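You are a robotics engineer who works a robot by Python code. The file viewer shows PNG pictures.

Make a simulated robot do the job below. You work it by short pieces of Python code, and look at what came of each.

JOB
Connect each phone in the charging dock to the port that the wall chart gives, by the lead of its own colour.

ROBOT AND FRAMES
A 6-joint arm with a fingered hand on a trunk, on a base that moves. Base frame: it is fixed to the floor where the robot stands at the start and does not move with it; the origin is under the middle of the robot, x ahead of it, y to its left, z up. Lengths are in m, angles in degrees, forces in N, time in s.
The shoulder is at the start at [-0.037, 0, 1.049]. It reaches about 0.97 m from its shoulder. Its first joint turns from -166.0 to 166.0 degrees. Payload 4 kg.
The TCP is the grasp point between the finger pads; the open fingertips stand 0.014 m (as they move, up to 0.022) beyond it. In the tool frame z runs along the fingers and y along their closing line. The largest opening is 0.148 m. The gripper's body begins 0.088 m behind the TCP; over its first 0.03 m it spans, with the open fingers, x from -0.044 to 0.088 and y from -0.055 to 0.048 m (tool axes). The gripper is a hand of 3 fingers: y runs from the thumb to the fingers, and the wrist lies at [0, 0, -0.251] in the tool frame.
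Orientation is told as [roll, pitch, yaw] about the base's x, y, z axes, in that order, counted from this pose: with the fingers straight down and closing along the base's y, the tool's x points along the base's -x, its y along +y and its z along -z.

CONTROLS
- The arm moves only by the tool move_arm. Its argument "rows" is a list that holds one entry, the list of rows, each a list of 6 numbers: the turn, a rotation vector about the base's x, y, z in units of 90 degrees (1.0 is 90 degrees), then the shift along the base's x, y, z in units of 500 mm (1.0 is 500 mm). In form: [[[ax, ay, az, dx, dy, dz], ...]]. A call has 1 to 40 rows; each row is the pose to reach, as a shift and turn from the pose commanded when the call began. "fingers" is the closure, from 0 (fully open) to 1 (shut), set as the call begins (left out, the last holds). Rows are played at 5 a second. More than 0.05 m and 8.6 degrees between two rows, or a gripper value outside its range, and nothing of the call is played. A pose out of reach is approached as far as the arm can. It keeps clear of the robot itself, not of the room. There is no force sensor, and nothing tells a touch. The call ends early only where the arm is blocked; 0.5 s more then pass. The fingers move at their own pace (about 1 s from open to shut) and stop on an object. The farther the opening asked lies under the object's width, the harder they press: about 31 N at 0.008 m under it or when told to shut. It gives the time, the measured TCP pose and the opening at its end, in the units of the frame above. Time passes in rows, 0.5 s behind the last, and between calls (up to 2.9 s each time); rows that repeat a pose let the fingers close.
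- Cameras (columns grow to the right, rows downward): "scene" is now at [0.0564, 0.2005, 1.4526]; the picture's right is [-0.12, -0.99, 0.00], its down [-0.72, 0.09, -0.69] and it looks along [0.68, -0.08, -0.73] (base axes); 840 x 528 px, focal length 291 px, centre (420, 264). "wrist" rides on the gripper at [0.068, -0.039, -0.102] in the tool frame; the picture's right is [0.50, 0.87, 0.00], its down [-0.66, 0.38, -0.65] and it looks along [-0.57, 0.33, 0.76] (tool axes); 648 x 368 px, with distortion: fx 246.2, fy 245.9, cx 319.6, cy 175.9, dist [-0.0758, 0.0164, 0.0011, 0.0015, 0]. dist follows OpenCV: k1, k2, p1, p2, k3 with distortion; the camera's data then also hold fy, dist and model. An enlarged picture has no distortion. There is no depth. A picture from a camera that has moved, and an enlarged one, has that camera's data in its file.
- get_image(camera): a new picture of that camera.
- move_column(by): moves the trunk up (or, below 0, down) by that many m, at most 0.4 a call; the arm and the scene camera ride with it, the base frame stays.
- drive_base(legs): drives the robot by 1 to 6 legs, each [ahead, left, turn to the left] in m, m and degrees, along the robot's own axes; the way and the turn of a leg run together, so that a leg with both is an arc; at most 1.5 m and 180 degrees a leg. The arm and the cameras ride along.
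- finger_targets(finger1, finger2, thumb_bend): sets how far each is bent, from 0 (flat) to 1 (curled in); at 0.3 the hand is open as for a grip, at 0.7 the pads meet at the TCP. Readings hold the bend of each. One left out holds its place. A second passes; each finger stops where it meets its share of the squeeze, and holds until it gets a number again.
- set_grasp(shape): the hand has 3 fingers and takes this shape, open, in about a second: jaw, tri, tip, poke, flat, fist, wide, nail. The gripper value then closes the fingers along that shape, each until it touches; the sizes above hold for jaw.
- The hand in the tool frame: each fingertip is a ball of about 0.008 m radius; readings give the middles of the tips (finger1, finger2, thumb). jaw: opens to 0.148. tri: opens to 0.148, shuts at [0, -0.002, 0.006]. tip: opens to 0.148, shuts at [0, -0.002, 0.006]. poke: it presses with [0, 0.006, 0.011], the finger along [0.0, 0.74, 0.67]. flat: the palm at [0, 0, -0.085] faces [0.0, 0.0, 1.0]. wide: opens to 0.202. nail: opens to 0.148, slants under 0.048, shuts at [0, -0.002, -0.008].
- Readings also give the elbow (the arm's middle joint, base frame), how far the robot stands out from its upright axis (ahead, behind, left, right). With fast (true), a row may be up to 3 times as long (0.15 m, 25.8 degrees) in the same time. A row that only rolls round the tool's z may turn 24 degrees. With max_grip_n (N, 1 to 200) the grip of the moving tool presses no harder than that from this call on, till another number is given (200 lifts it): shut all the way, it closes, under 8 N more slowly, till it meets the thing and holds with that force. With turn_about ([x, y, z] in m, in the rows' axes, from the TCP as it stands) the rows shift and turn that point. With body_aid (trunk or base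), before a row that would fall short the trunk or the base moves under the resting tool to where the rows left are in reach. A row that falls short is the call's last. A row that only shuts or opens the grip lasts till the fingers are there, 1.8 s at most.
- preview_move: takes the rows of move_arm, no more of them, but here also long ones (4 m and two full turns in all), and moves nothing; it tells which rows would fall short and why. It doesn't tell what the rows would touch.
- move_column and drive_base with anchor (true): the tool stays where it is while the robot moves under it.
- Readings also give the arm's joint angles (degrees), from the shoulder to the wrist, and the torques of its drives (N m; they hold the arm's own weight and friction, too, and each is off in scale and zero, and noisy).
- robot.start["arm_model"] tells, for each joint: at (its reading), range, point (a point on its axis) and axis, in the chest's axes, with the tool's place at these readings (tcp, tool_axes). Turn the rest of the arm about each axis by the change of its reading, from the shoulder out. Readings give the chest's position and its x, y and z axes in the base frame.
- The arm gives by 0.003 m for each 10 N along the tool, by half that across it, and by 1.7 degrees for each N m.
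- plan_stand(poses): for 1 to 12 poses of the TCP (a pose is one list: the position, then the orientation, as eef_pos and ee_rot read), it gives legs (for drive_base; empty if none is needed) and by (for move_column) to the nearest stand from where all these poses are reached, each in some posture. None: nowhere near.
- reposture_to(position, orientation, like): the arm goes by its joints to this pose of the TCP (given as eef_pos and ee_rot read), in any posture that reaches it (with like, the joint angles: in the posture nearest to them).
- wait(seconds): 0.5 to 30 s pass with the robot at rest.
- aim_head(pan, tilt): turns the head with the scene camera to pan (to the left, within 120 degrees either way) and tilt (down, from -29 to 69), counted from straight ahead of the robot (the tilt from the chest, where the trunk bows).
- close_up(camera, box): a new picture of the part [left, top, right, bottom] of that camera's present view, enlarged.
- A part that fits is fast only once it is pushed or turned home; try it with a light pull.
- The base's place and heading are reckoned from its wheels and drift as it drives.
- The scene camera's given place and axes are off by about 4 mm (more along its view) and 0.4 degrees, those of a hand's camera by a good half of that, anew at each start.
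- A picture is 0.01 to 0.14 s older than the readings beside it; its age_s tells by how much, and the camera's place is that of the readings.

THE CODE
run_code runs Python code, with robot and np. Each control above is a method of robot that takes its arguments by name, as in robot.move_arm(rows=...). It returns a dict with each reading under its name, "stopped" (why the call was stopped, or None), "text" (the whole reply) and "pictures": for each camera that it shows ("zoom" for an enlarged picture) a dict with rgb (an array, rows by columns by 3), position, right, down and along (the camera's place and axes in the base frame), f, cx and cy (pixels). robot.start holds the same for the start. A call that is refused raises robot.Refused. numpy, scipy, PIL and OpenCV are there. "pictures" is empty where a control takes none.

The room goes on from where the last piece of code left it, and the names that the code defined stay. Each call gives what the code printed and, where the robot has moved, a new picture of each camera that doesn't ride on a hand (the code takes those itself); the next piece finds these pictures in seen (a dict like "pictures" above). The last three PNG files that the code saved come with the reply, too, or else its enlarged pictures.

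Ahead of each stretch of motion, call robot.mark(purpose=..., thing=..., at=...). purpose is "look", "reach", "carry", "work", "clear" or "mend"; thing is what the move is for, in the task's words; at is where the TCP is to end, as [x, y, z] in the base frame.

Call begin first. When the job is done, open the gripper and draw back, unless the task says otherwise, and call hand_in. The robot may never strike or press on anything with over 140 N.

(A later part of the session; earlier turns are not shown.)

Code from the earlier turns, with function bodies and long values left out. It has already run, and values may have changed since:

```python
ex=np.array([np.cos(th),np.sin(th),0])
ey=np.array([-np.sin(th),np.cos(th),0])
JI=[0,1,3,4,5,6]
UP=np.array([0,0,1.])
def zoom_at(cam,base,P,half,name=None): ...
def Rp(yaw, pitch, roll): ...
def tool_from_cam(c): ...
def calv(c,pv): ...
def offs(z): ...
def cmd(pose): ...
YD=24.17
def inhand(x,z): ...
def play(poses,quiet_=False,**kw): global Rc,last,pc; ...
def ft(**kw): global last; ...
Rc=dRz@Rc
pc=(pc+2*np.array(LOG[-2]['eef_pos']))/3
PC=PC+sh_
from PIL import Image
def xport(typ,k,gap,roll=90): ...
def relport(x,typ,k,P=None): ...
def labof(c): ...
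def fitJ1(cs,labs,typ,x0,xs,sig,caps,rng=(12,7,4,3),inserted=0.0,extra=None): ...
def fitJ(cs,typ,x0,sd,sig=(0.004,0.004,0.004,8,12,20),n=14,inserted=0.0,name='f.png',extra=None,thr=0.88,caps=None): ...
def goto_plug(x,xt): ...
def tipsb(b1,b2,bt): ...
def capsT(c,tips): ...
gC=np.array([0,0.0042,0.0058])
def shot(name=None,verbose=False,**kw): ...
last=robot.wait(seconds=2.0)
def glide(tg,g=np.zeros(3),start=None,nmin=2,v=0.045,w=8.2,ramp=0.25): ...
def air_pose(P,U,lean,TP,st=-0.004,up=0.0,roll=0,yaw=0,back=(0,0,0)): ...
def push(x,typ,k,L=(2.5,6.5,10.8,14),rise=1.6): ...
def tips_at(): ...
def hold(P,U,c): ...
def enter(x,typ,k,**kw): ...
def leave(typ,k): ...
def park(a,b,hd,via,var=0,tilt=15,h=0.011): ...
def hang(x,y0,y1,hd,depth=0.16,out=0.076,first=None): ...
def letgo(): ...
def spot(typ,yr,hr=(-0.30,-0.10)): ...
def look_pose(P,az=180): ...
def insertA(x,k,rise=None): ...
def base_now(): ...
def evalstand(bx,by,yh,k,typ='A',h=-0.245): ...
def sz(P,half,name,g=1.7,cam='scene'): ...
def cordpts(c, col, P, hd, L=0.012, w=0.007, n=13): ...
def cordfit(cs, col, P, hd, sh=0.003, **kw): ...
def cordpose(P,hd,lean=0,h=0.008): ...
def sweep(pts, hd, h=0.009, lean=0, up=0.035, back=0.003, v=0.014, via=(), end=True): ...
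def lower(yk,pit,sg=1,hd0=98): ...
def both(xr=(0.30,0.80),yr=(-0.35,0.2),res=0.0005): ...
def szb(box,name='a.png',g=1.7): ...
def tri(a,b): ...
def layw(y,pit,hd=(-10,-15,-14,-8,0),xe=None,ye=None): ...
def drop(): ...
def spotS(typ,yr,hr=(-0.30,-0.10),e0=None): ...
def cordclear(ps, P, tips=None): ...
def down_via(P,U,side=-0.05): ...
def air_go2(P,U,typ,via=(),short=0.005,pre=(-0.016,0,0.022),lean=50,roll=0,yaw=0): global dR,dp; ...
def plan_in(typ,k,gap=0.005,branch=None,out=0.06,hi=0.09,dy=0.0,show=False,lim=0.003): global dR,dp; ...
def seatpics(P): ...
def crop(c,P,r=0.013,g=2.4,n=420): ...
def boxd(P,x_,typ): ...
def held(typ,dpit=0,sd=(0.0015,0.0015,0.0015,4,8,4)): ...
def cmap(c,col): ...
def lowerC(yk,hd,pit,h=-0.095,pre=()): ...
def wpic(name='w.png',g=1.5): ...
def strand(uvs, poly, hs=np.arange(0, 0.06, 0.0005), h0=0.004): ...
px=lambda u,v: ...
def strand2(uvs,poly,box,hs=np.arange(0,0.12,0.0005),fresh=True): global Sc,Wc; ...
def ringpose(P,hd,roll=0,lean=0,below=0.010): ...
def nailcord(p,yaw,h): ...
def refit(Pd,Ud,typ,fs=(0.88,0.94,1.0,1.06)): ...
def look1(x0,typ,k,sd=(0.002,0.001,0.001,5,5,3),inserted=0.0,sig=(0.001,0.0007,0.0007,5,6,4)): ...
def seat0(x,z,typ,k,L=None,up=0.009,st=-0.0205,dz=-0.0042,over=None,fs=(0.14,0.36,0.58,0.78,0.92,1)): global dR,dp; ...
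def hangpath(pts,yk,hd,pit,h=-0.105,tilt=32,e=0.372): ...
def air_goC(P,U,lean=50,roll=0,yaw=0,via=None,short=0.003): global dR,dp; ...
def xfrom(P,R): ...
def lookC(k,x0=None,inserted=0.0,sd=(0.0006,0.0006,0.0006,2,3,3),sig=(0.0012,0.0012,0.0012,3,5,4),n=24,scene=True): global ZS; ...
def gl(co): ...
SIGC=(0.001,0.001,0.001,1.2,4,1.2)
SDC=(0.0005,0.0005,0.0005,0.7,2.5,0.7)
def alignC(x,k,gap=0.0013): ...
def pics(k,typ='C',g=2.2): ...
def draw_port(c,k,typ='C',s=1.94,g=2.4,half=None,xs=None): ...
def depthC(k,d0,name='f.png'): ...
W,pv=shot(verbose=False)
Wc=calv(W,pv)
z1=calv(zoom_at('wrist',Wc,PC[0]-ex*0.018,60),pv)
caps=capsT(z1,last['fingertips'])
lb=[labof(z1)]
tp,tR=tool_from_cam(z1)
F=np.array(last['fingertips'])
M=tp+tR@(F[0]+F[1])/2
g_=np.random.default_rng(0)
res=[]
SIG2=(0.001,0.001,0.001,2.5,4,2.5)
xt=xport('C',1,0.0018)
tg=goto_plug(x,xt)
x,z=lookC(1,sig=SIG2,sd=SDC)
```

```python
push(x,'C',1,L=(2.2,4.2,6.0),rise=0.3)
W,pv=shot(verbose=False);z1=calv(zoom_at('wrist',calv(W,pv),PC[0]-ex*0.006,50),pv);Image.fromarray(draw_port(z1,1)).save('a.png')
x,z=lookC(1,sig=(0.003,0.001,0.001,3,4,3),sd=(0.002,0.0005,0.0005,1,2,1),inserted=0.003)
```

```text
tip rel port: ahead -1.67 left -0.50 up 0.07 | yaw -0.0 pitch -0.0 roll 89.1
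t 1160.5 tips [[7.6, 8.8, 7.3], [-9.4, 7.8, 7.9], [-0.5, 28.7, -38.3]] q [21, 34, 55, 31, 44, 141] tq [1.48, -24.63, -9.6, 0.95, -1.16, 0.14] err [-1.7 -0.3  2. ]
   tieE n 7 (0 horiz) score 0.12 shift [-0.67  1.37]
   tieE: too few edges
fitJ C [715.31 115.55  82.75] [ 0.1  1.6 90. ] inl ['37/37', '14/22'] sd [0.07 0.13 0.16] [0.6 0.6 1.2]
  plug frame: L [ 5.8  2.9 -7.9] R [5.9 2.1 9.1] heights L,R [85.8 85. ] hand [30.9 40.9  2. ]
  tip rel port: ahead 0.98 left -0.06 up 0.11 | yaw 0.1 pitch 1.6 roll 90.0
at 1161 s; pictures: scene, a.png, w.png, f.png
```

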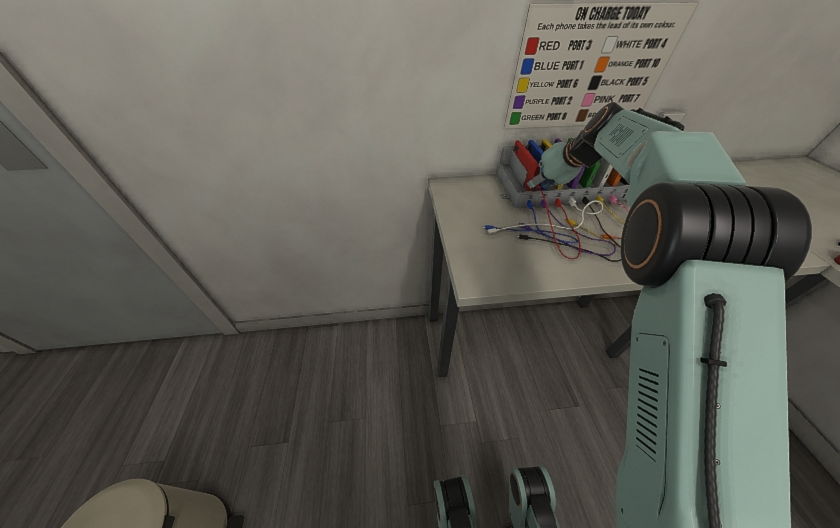

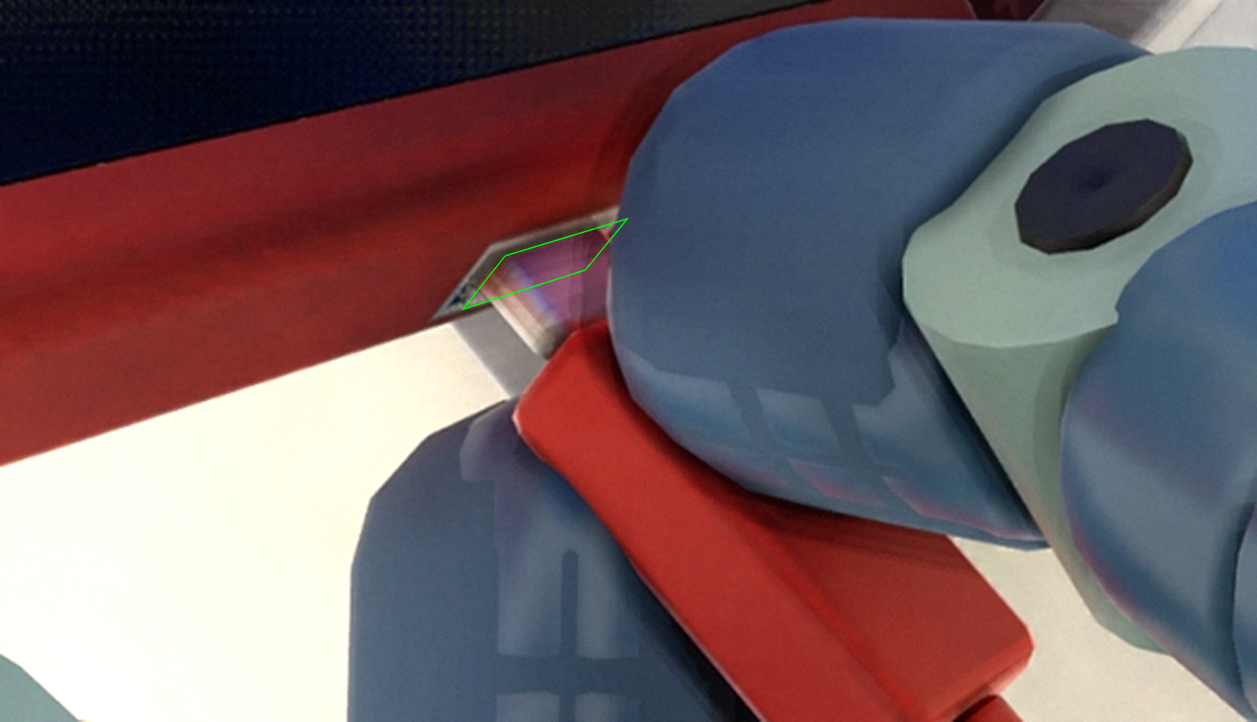

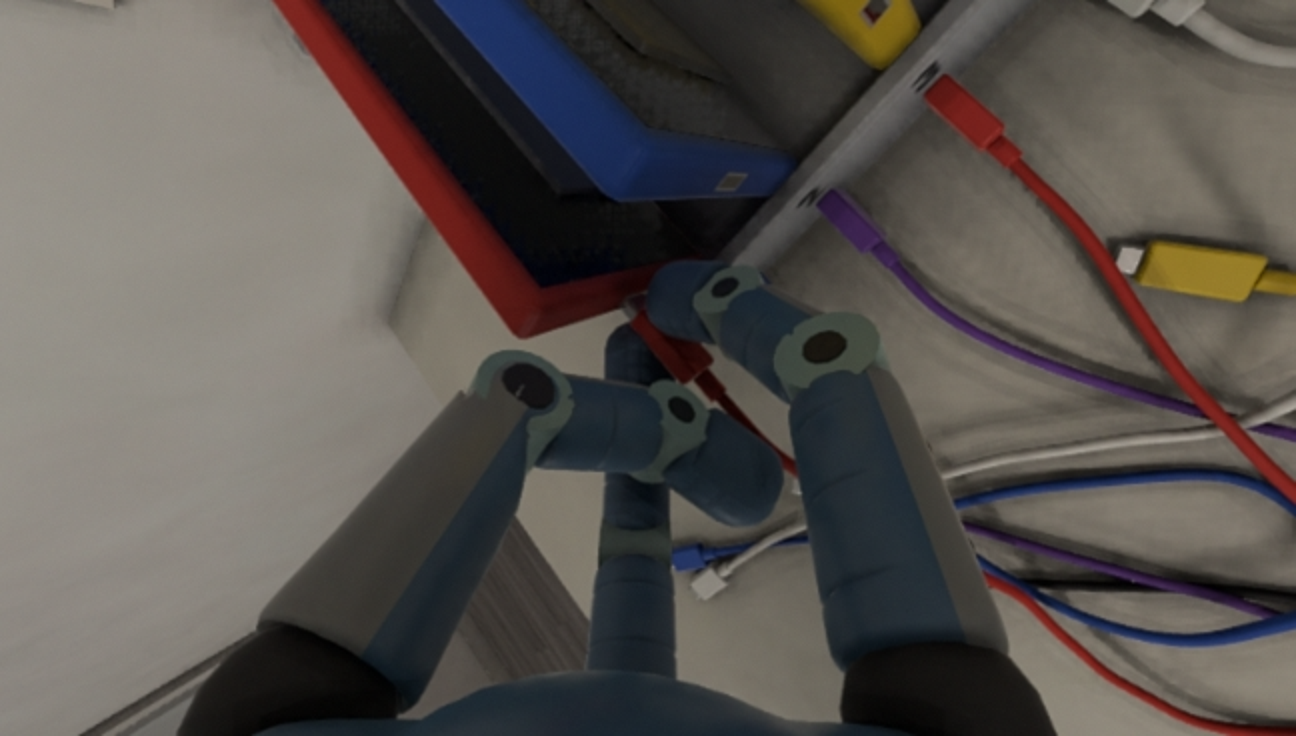

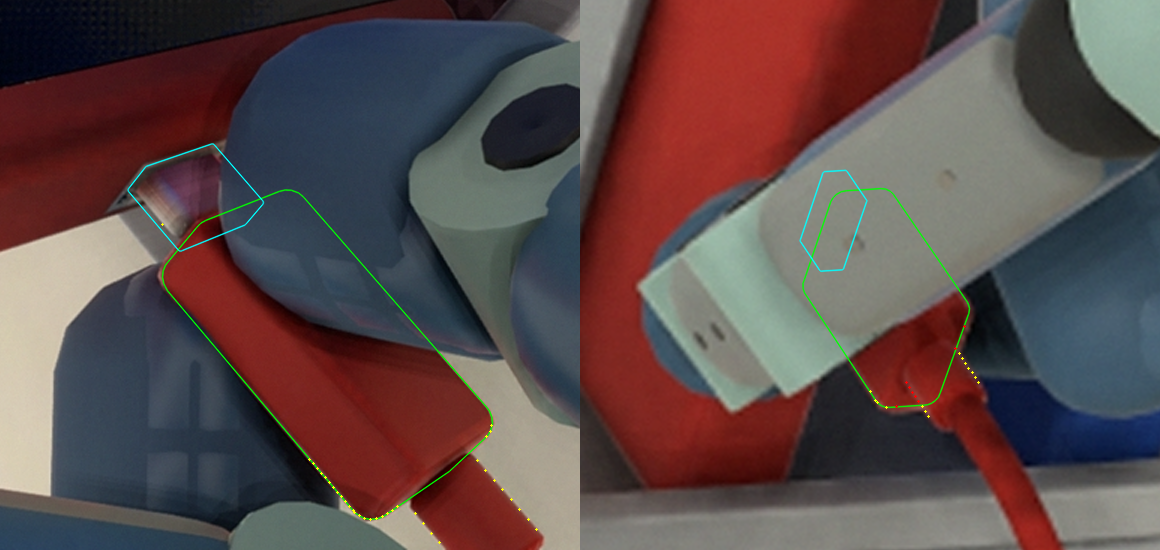

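```python
def step(l,up=0.0,k=1):
    global x,z
    play([(pc+ex*l*1e-3+UP*up*1e-3,Rc)]*2)
    W,pv=shot(verbose=False);z1=calv(zoom_at('wrist',calv(W,pv),PC[k-1]-ex*0.006,50),pv);Image.fromarray(draw_port(z1,k)).save('a.png')
    x,z=lookC(k,x0=x+np.r_[ex*l*0.3e-3,0,0,0],sig=(0.003,0.001,0.001,3,4,3),sd=(0.001,0.0005,0.0005,1,2,1),inserted=0.003)
step(1.5,0.3)
```

```text
t 1161.2 tips [[8.2, 10.0, 6.6], [-8.7, 9.3, 8.0], [-0.5, 28.7, -38.3]] q [21, 34, 55, 31, 44, 141] tq [1.44, -24.56, -9.72, 1.14, -1.23, 0.06] err [-2.2 -0.   1.4]
   tieE n 16 (6 horiz) score 0.11 shift [-0.59  1.37]
   tieE: too few edges
fitJ C [715.42 115.65  83.22] [-0.3  0.1 89.9] inl ['36/37', '13/21'] sd [0.08 0.14 0.17] [0.6 0.6 0.9]
  plug frame: L [ 5.1  2.1 -7.4] R [5.1 2.1 9.6] heights L,R [85.3 85.3] hand [31.  40.8  1.9]
  tip rel port: ahead 1.10 left -0.09 up 0.14 | yaw -0.3 pitch 0.1 roll 89.9
at 1161 s; pictures: scene, a.png, w.png, f.png
```

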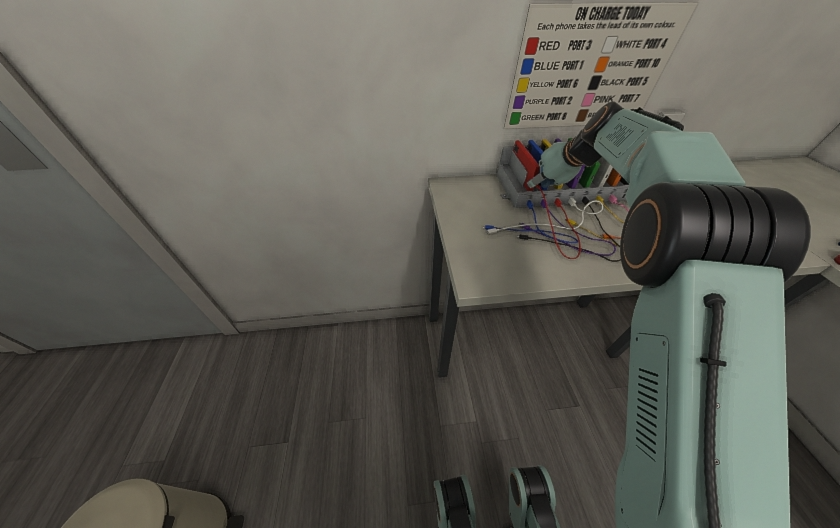

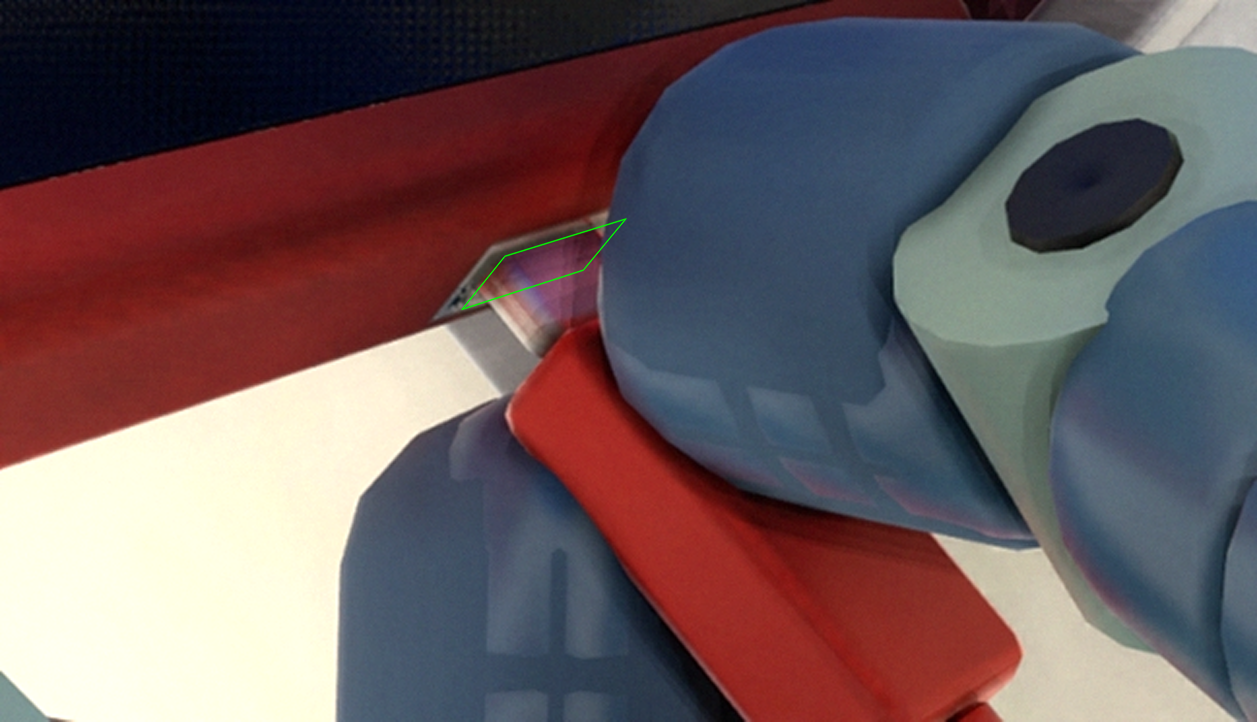

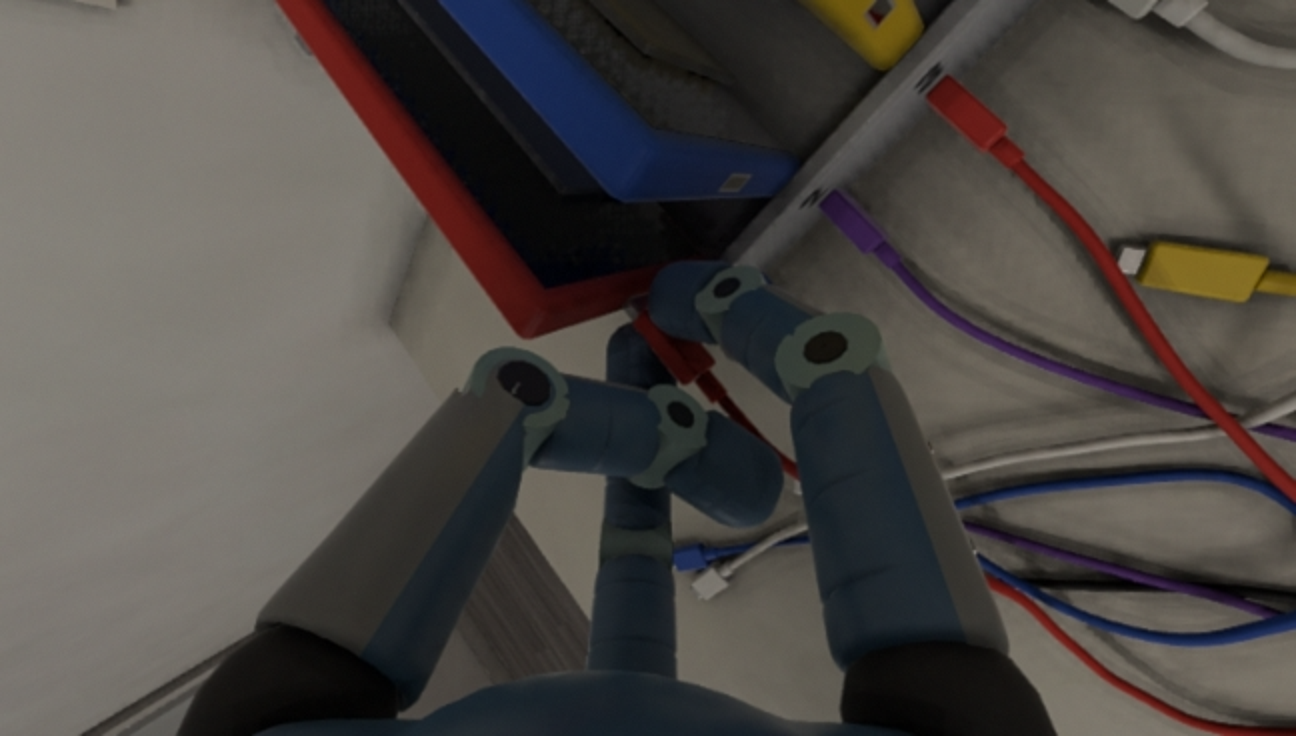

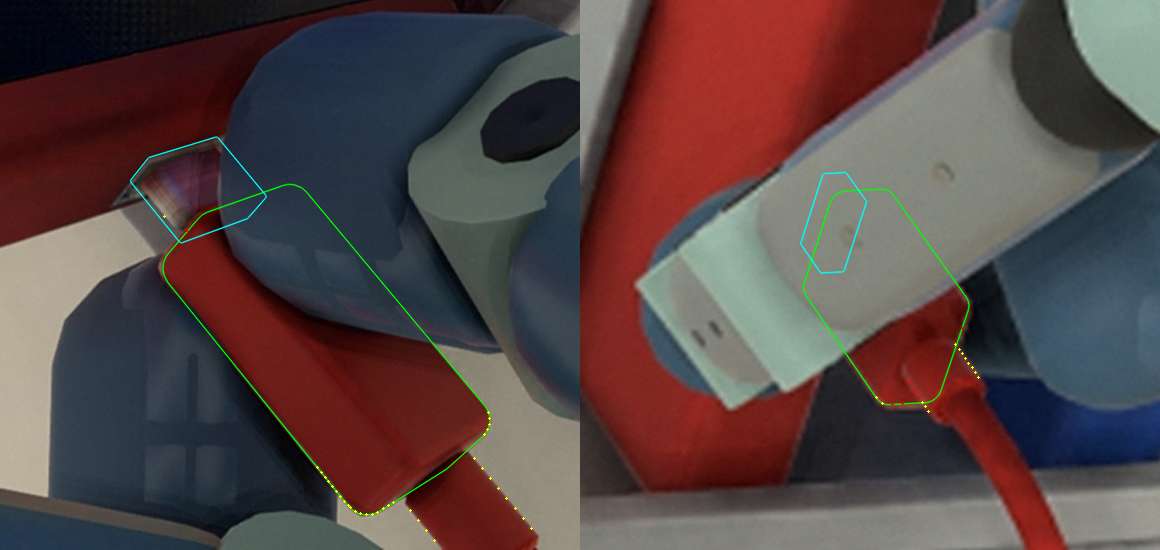

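```python
step(2.2,0.5)
```

```text
t 1161.7 tips [[8.0, 11.1, 6.8], [-9.4, 10.2, 7.7], [-0.5, 28.7, -38.3]] q [21, 35, 54, 31, 44, 142] tq [0.41, -24.75, -10.3, 1.23, -1.45, 0.15] err [-2.9 -1.7  2.4]
   tieE n 12 (6 horiz) score 0.09 shift [-0.73  1.37]
   tieE: too few edges
fitJ C [716.17 115.68  84.42] [-0.1 -4.  89.6] inl ['37/43', '16/21'] sd [0.07 0.12 0.17] [0.5 0.6 0.7]
  plug frame: L [ 5.   2.4 -7.8] R [5.2 1.9 9.7] heights L,R [86.5 86. ] hand [30.9 40.9  1.8]
  tip rel port: ahead 1.80 left 0.00 up 0.13 | yaw -0.1 pitch -4.0 roll 89.6
at 1162 s; pictures: scene, a.png, w.png, f.png
```

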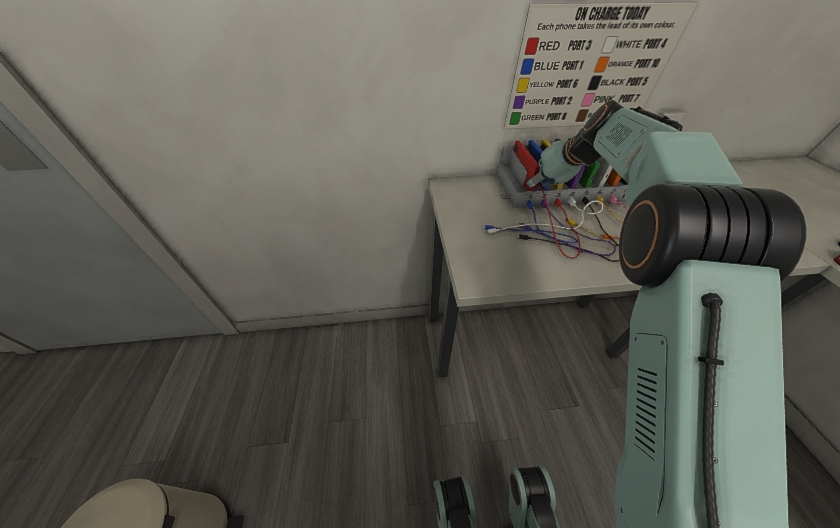

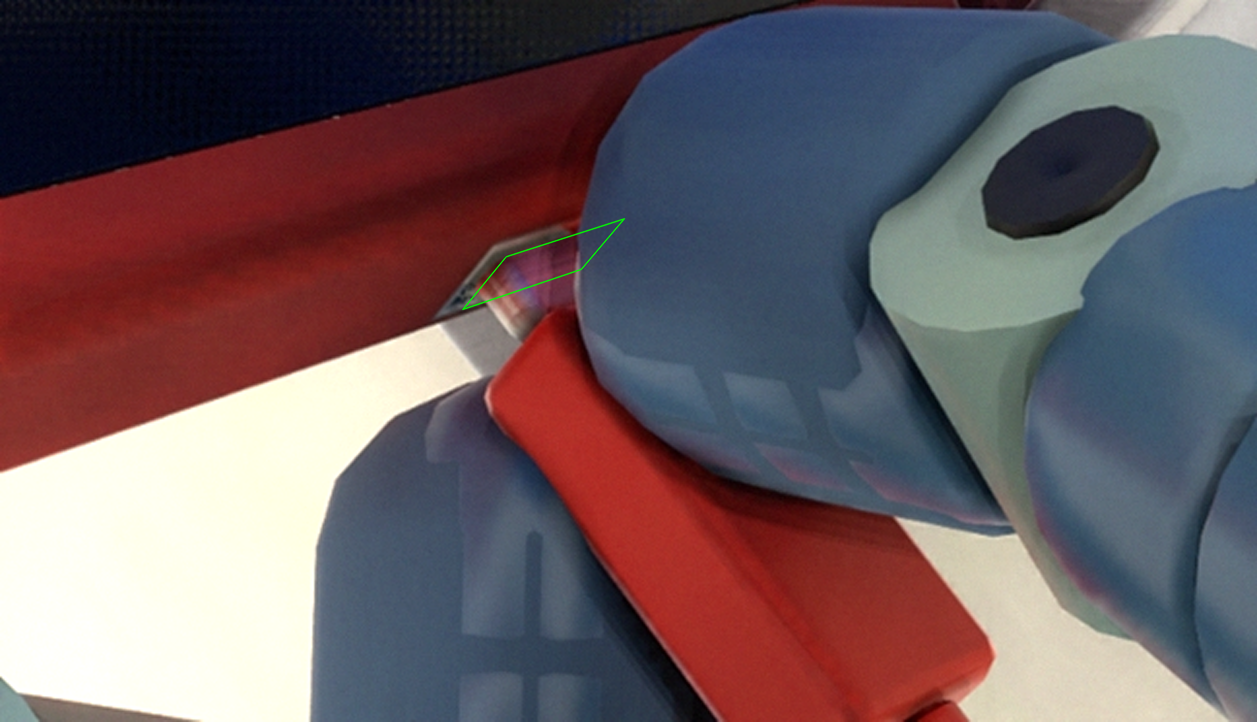

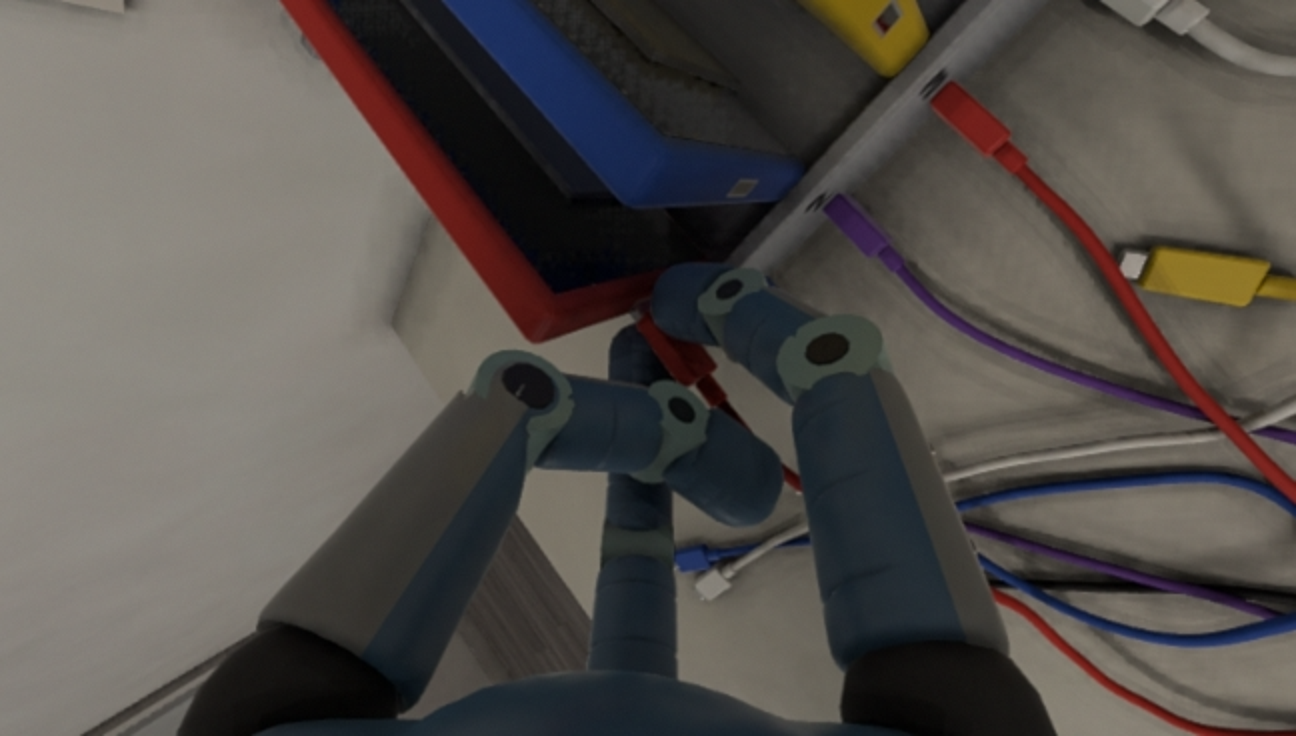

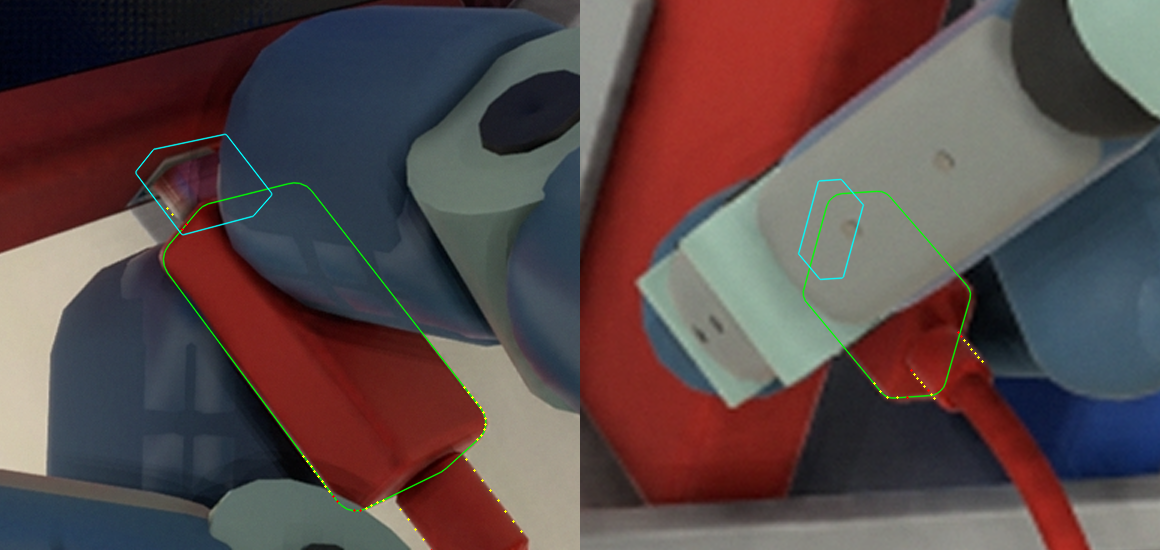

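```python
step(2.2,-0.9)
```

```text
t 1162.6 tips [[8.0, 11.1, 6.8], [-9.4, 10.2, 7.7], [0.5, 27.7, -37.9]] q [21, 35, 53, 30, 45, 142] tq [-0.26, -24.2, -9.57, 1.45, -1.7, 0.1] err [-3.7 -1.8  2.4]
   tieE n 9 (6 horiz) score 0.08 shift [-0.75  1.37]
   tieE: too few edges
fitJ C [717.3  115.76  83.15] [-0.   0.7 90.2] inl ['34/34', '16/25'] sd [0.08 0.13 0.15] [0.6 0.6 0.8]
  plug frame: L [ 6.   2.6 -7.7] R [6.1 2.2 9.8] heights L,R [85.8 85.3] hand [31.  40.8  1.9]
  tip rel port: ahead 2.98 left 0.10 up 0.26 | yaw -0.0 pitch 0.7 roll 90.2
at 1163 s; pictures: scene, a.png, w.png, f.png
```

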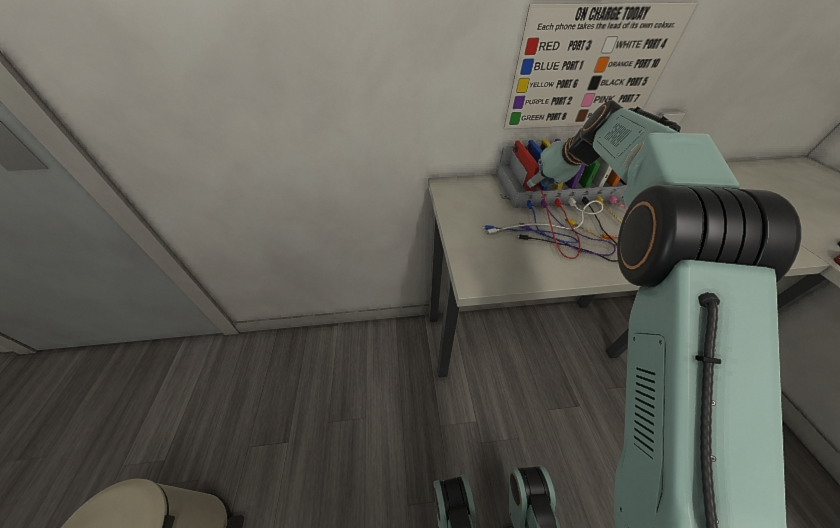

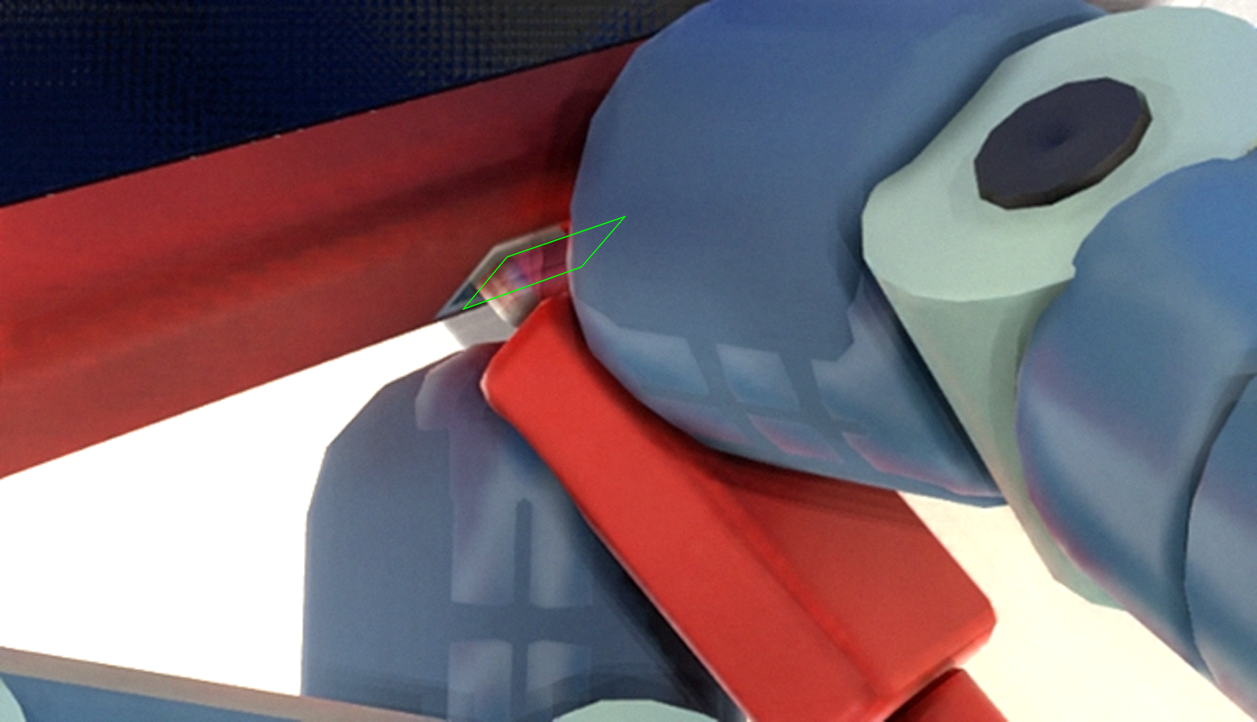

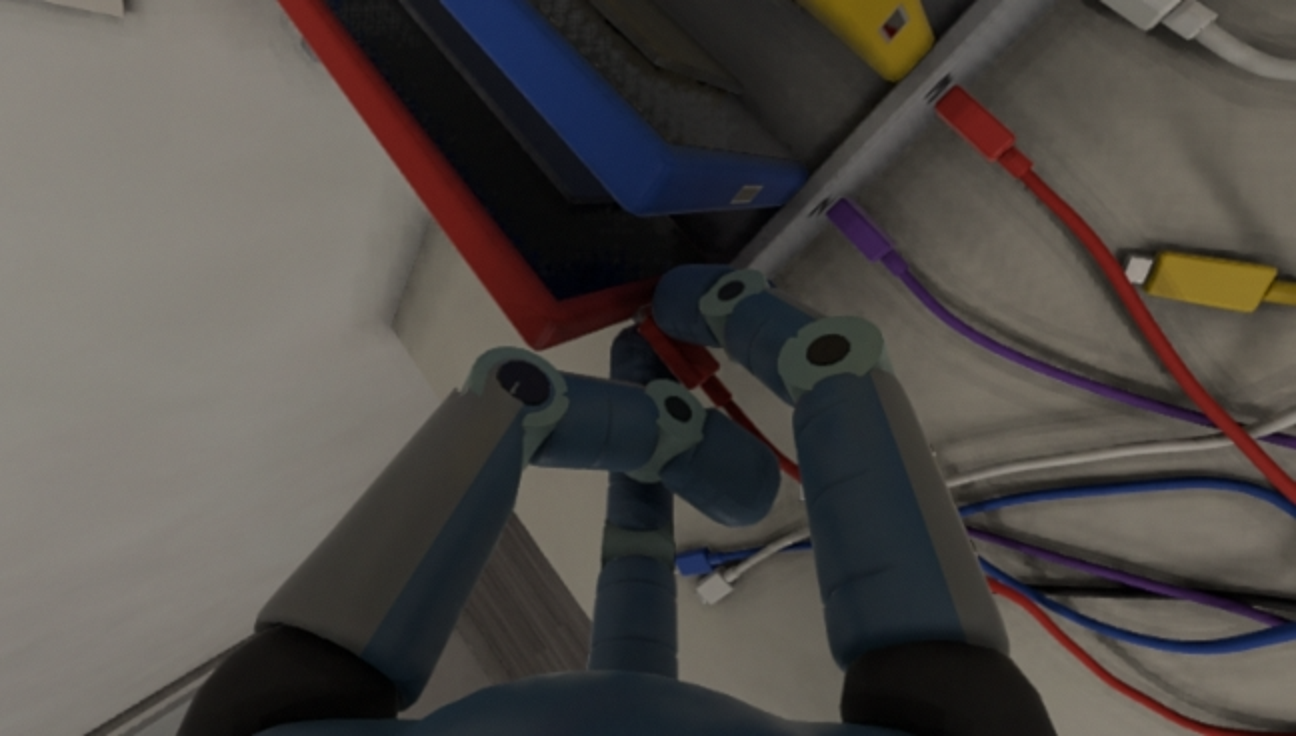

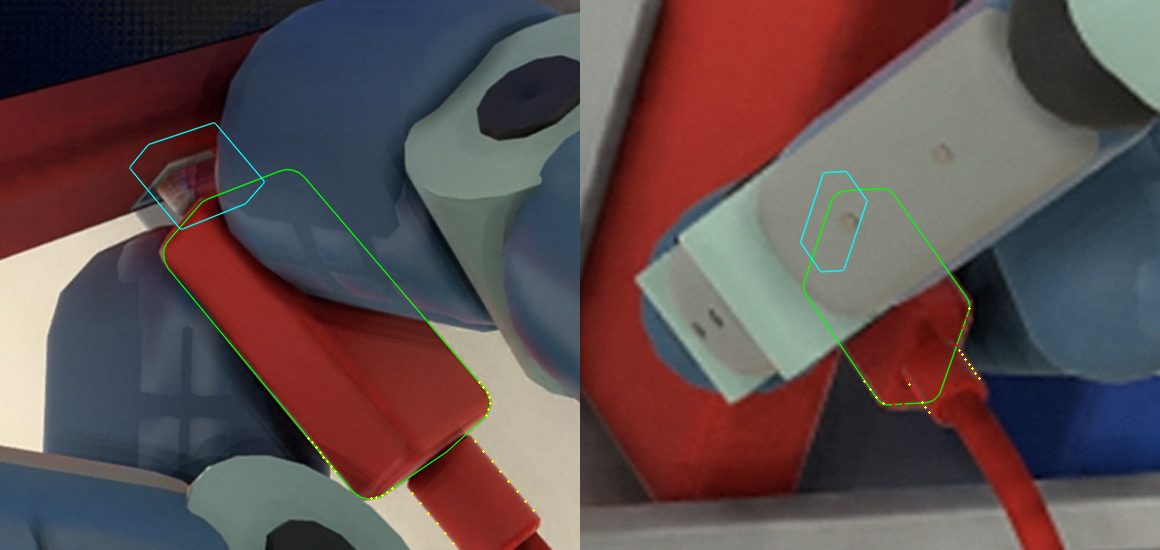

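```python
play([(pc-ex*0.003+UP*0.0002,Rc)]);step(-3.3,0.3)
```

```text
t 1163.1 tips [[9.3, 10.4, 8.4], [-9.4, 10.2, 7.7], [-0.4, 28.0, -41.1]] q [21, 35, 54, 31, 44, 142] tq [1.4, -23.98, -9.04, 0.92, -1.1, 0.03] err [-1.7 -0.2  2.6]
t 1163.5 tips [[9.7, 8.4, 8.1], [-8.2, 8.7, 7.1], [-0.4, 28.0, -41.1]] q [21, 34, 55, 31, 44, 141] tq [2.56, -24.43, -8.5, 0.65, -0.69, 0.08] err [0.2 1.7 0.7]
   tieE n 9 (6 horiz) score 0.16 shift [-0.55  1.37]
   tieE: too few edges
fitJ C [717.27 115.44  83.19] [ 0.5  0.7 91. ] inl ['46/48', '14/21'] sd [0.08 0.13 0.19] [0.5 0.7 0.5]
  plug frame: L [ 4.4  2.8 -7.5] R [ 6.5  1.9 10.2] heights L,R [86.1 85. ] hand [31.  41.   1.9]
  tip rel port: ahead 2.94 left -0.04 up 0.31 | yaw 0.5 pitch 0.7 roll 91.0
at 1164 s; pictures: scene, a.png, w.png, f.png
```

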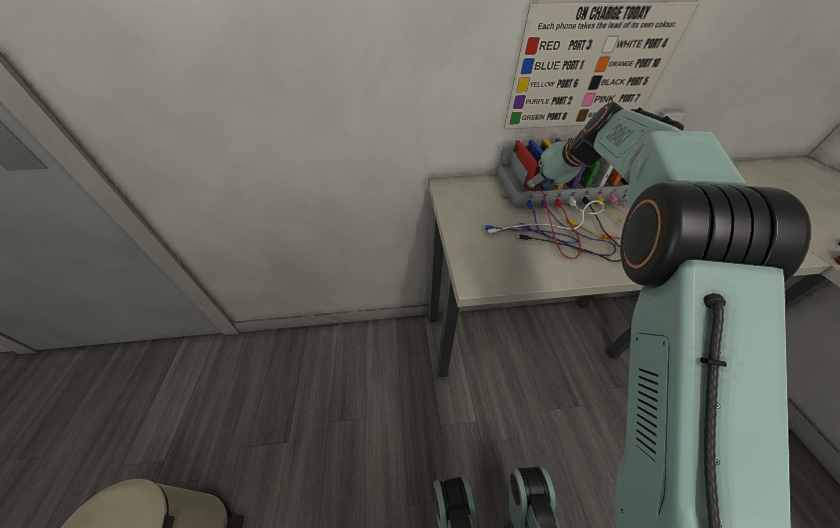

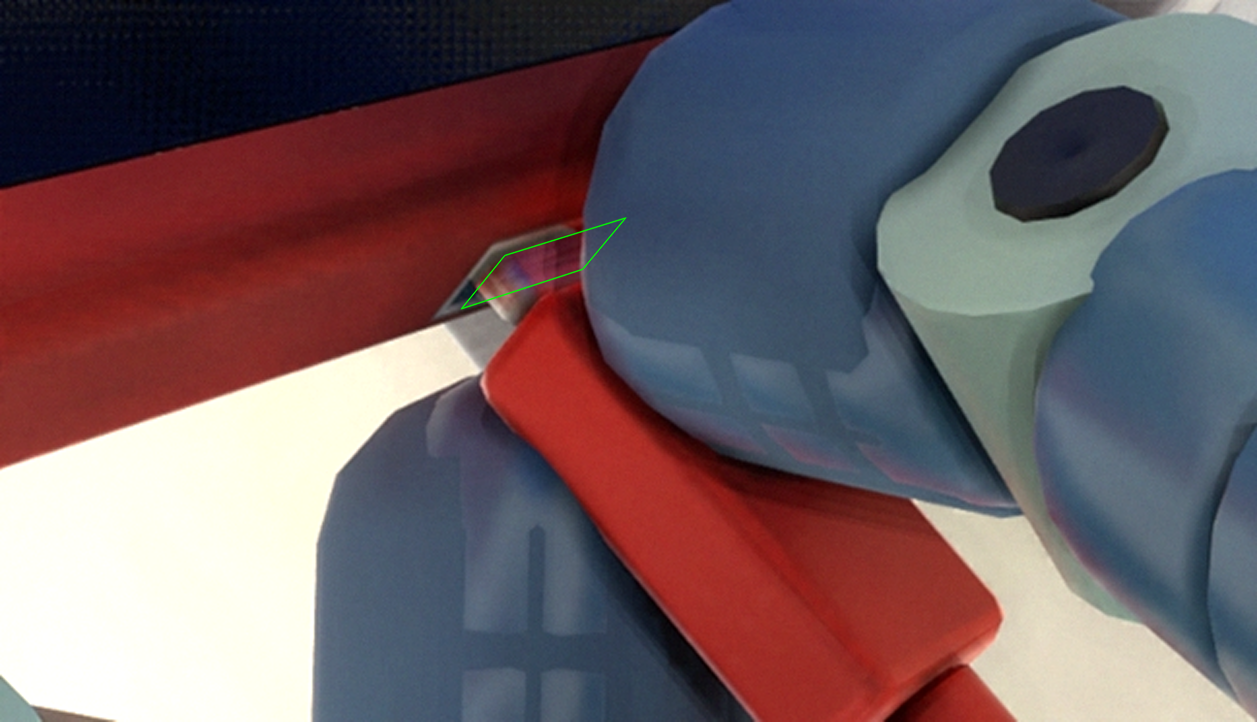

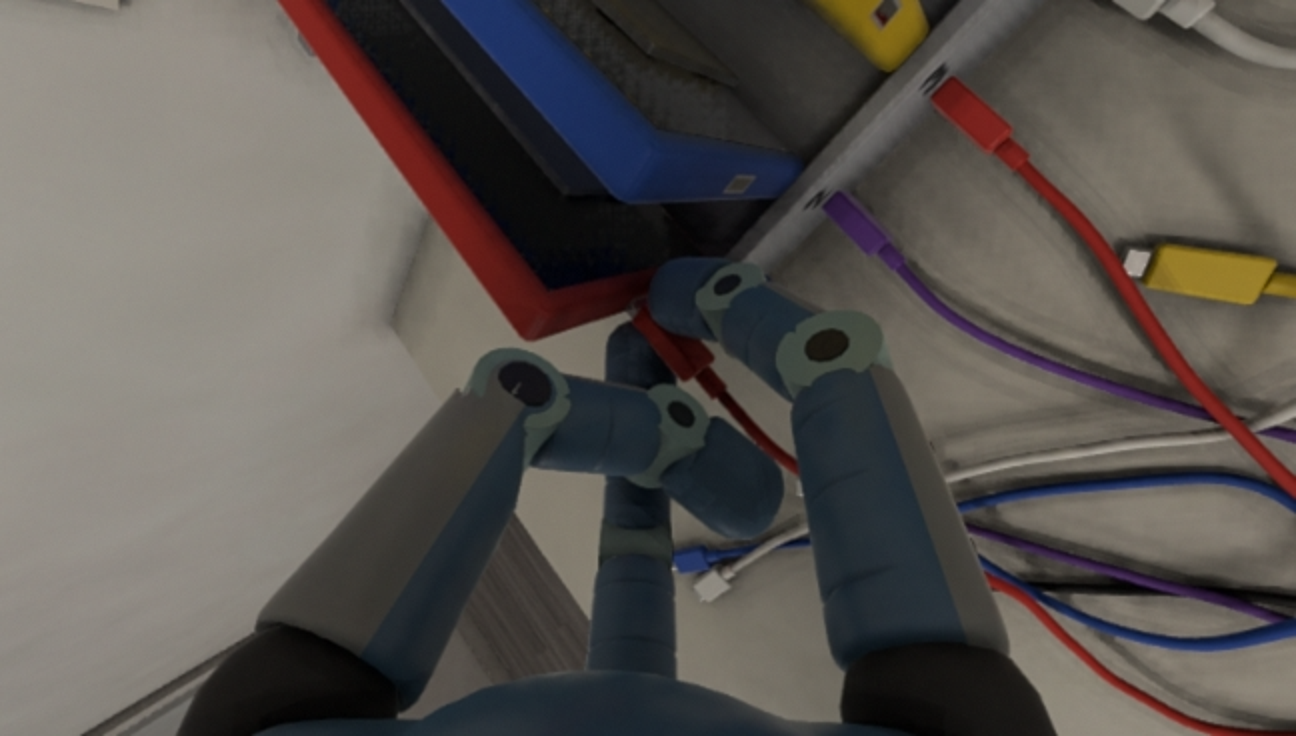

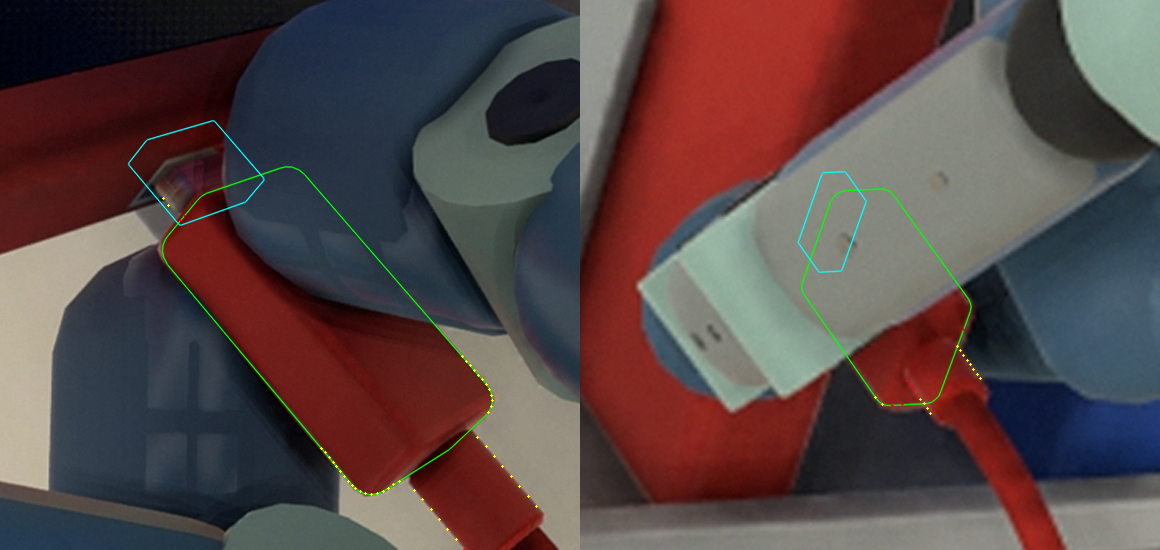

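```python
robot.mark(purpose='work',thing='red lead, grip the phone plug further back',at=(pc-ex*0.012).tolist())
ft(finger1=0.655,finger2=0.655);dp,dR=offs(z)
TPg=tipsb(0.685,0.685,1);U0=Rp(YD,0,0);print(TPg)
tg=cmd(air_pose(xport('C',1,-0.003)[:3],U0,51,TPg,st=-0.006,up=0.0));play(glide(tg,gC,nmin=5)+[tg])
x,z=lookC(1,x0=x,sig=(0.002,0.001,0.001,4,6,3),sd=(0.001,0.0005,0.0005,2,4,1),inserted=0.003)
```

```text
t 1164.7 bend [0.65, 0.65, 1.0] tips [[14.2, 8.4, 6.0], [-13.6, 8.7, 6.2], [-0.2, 28.5, -39.5]] 
[[ 0.0094  0.0054  0.0058]
 [-0.0094  0.0054  0.0058]
 [-0.      0.0282 -0.0386]]
t 1166.2 tips [[14.2, 8.4, 6.0], [-13.6, 8.7, 6.2], [-0.2, 28.7, -38.1]] q [21, 27, 75, 53, 24, 120] tq [2.9, -24.29, -8.51, 0.38, -0.33, 0.15] err [-0.7  0.6  1. ]
   tieE n 18 (6 horiz) score 0.42 shift [-0.2   0.86]
   tieE: too few edges
fitJ C [717.1  115.59  82.67] [-1.6  3.2 92.1] inl ['101/118', '17/24'] sd [0.04 0.1  0.1 ] [0.4 0.6 0.4]
  plug frame: L [ -8.   -3.8 -13.7] R [-7.1 -2.6 14. ] heights L,R [78.9 79.1] hand [26.7 51.3  0.3]
  tip rel port: ahead 2.74 left -0.53 up 0.52 | yaw -1.6 pitch 3.2 roll 92.1
at 1166 s; pictures: scene, w.png, f.png
```

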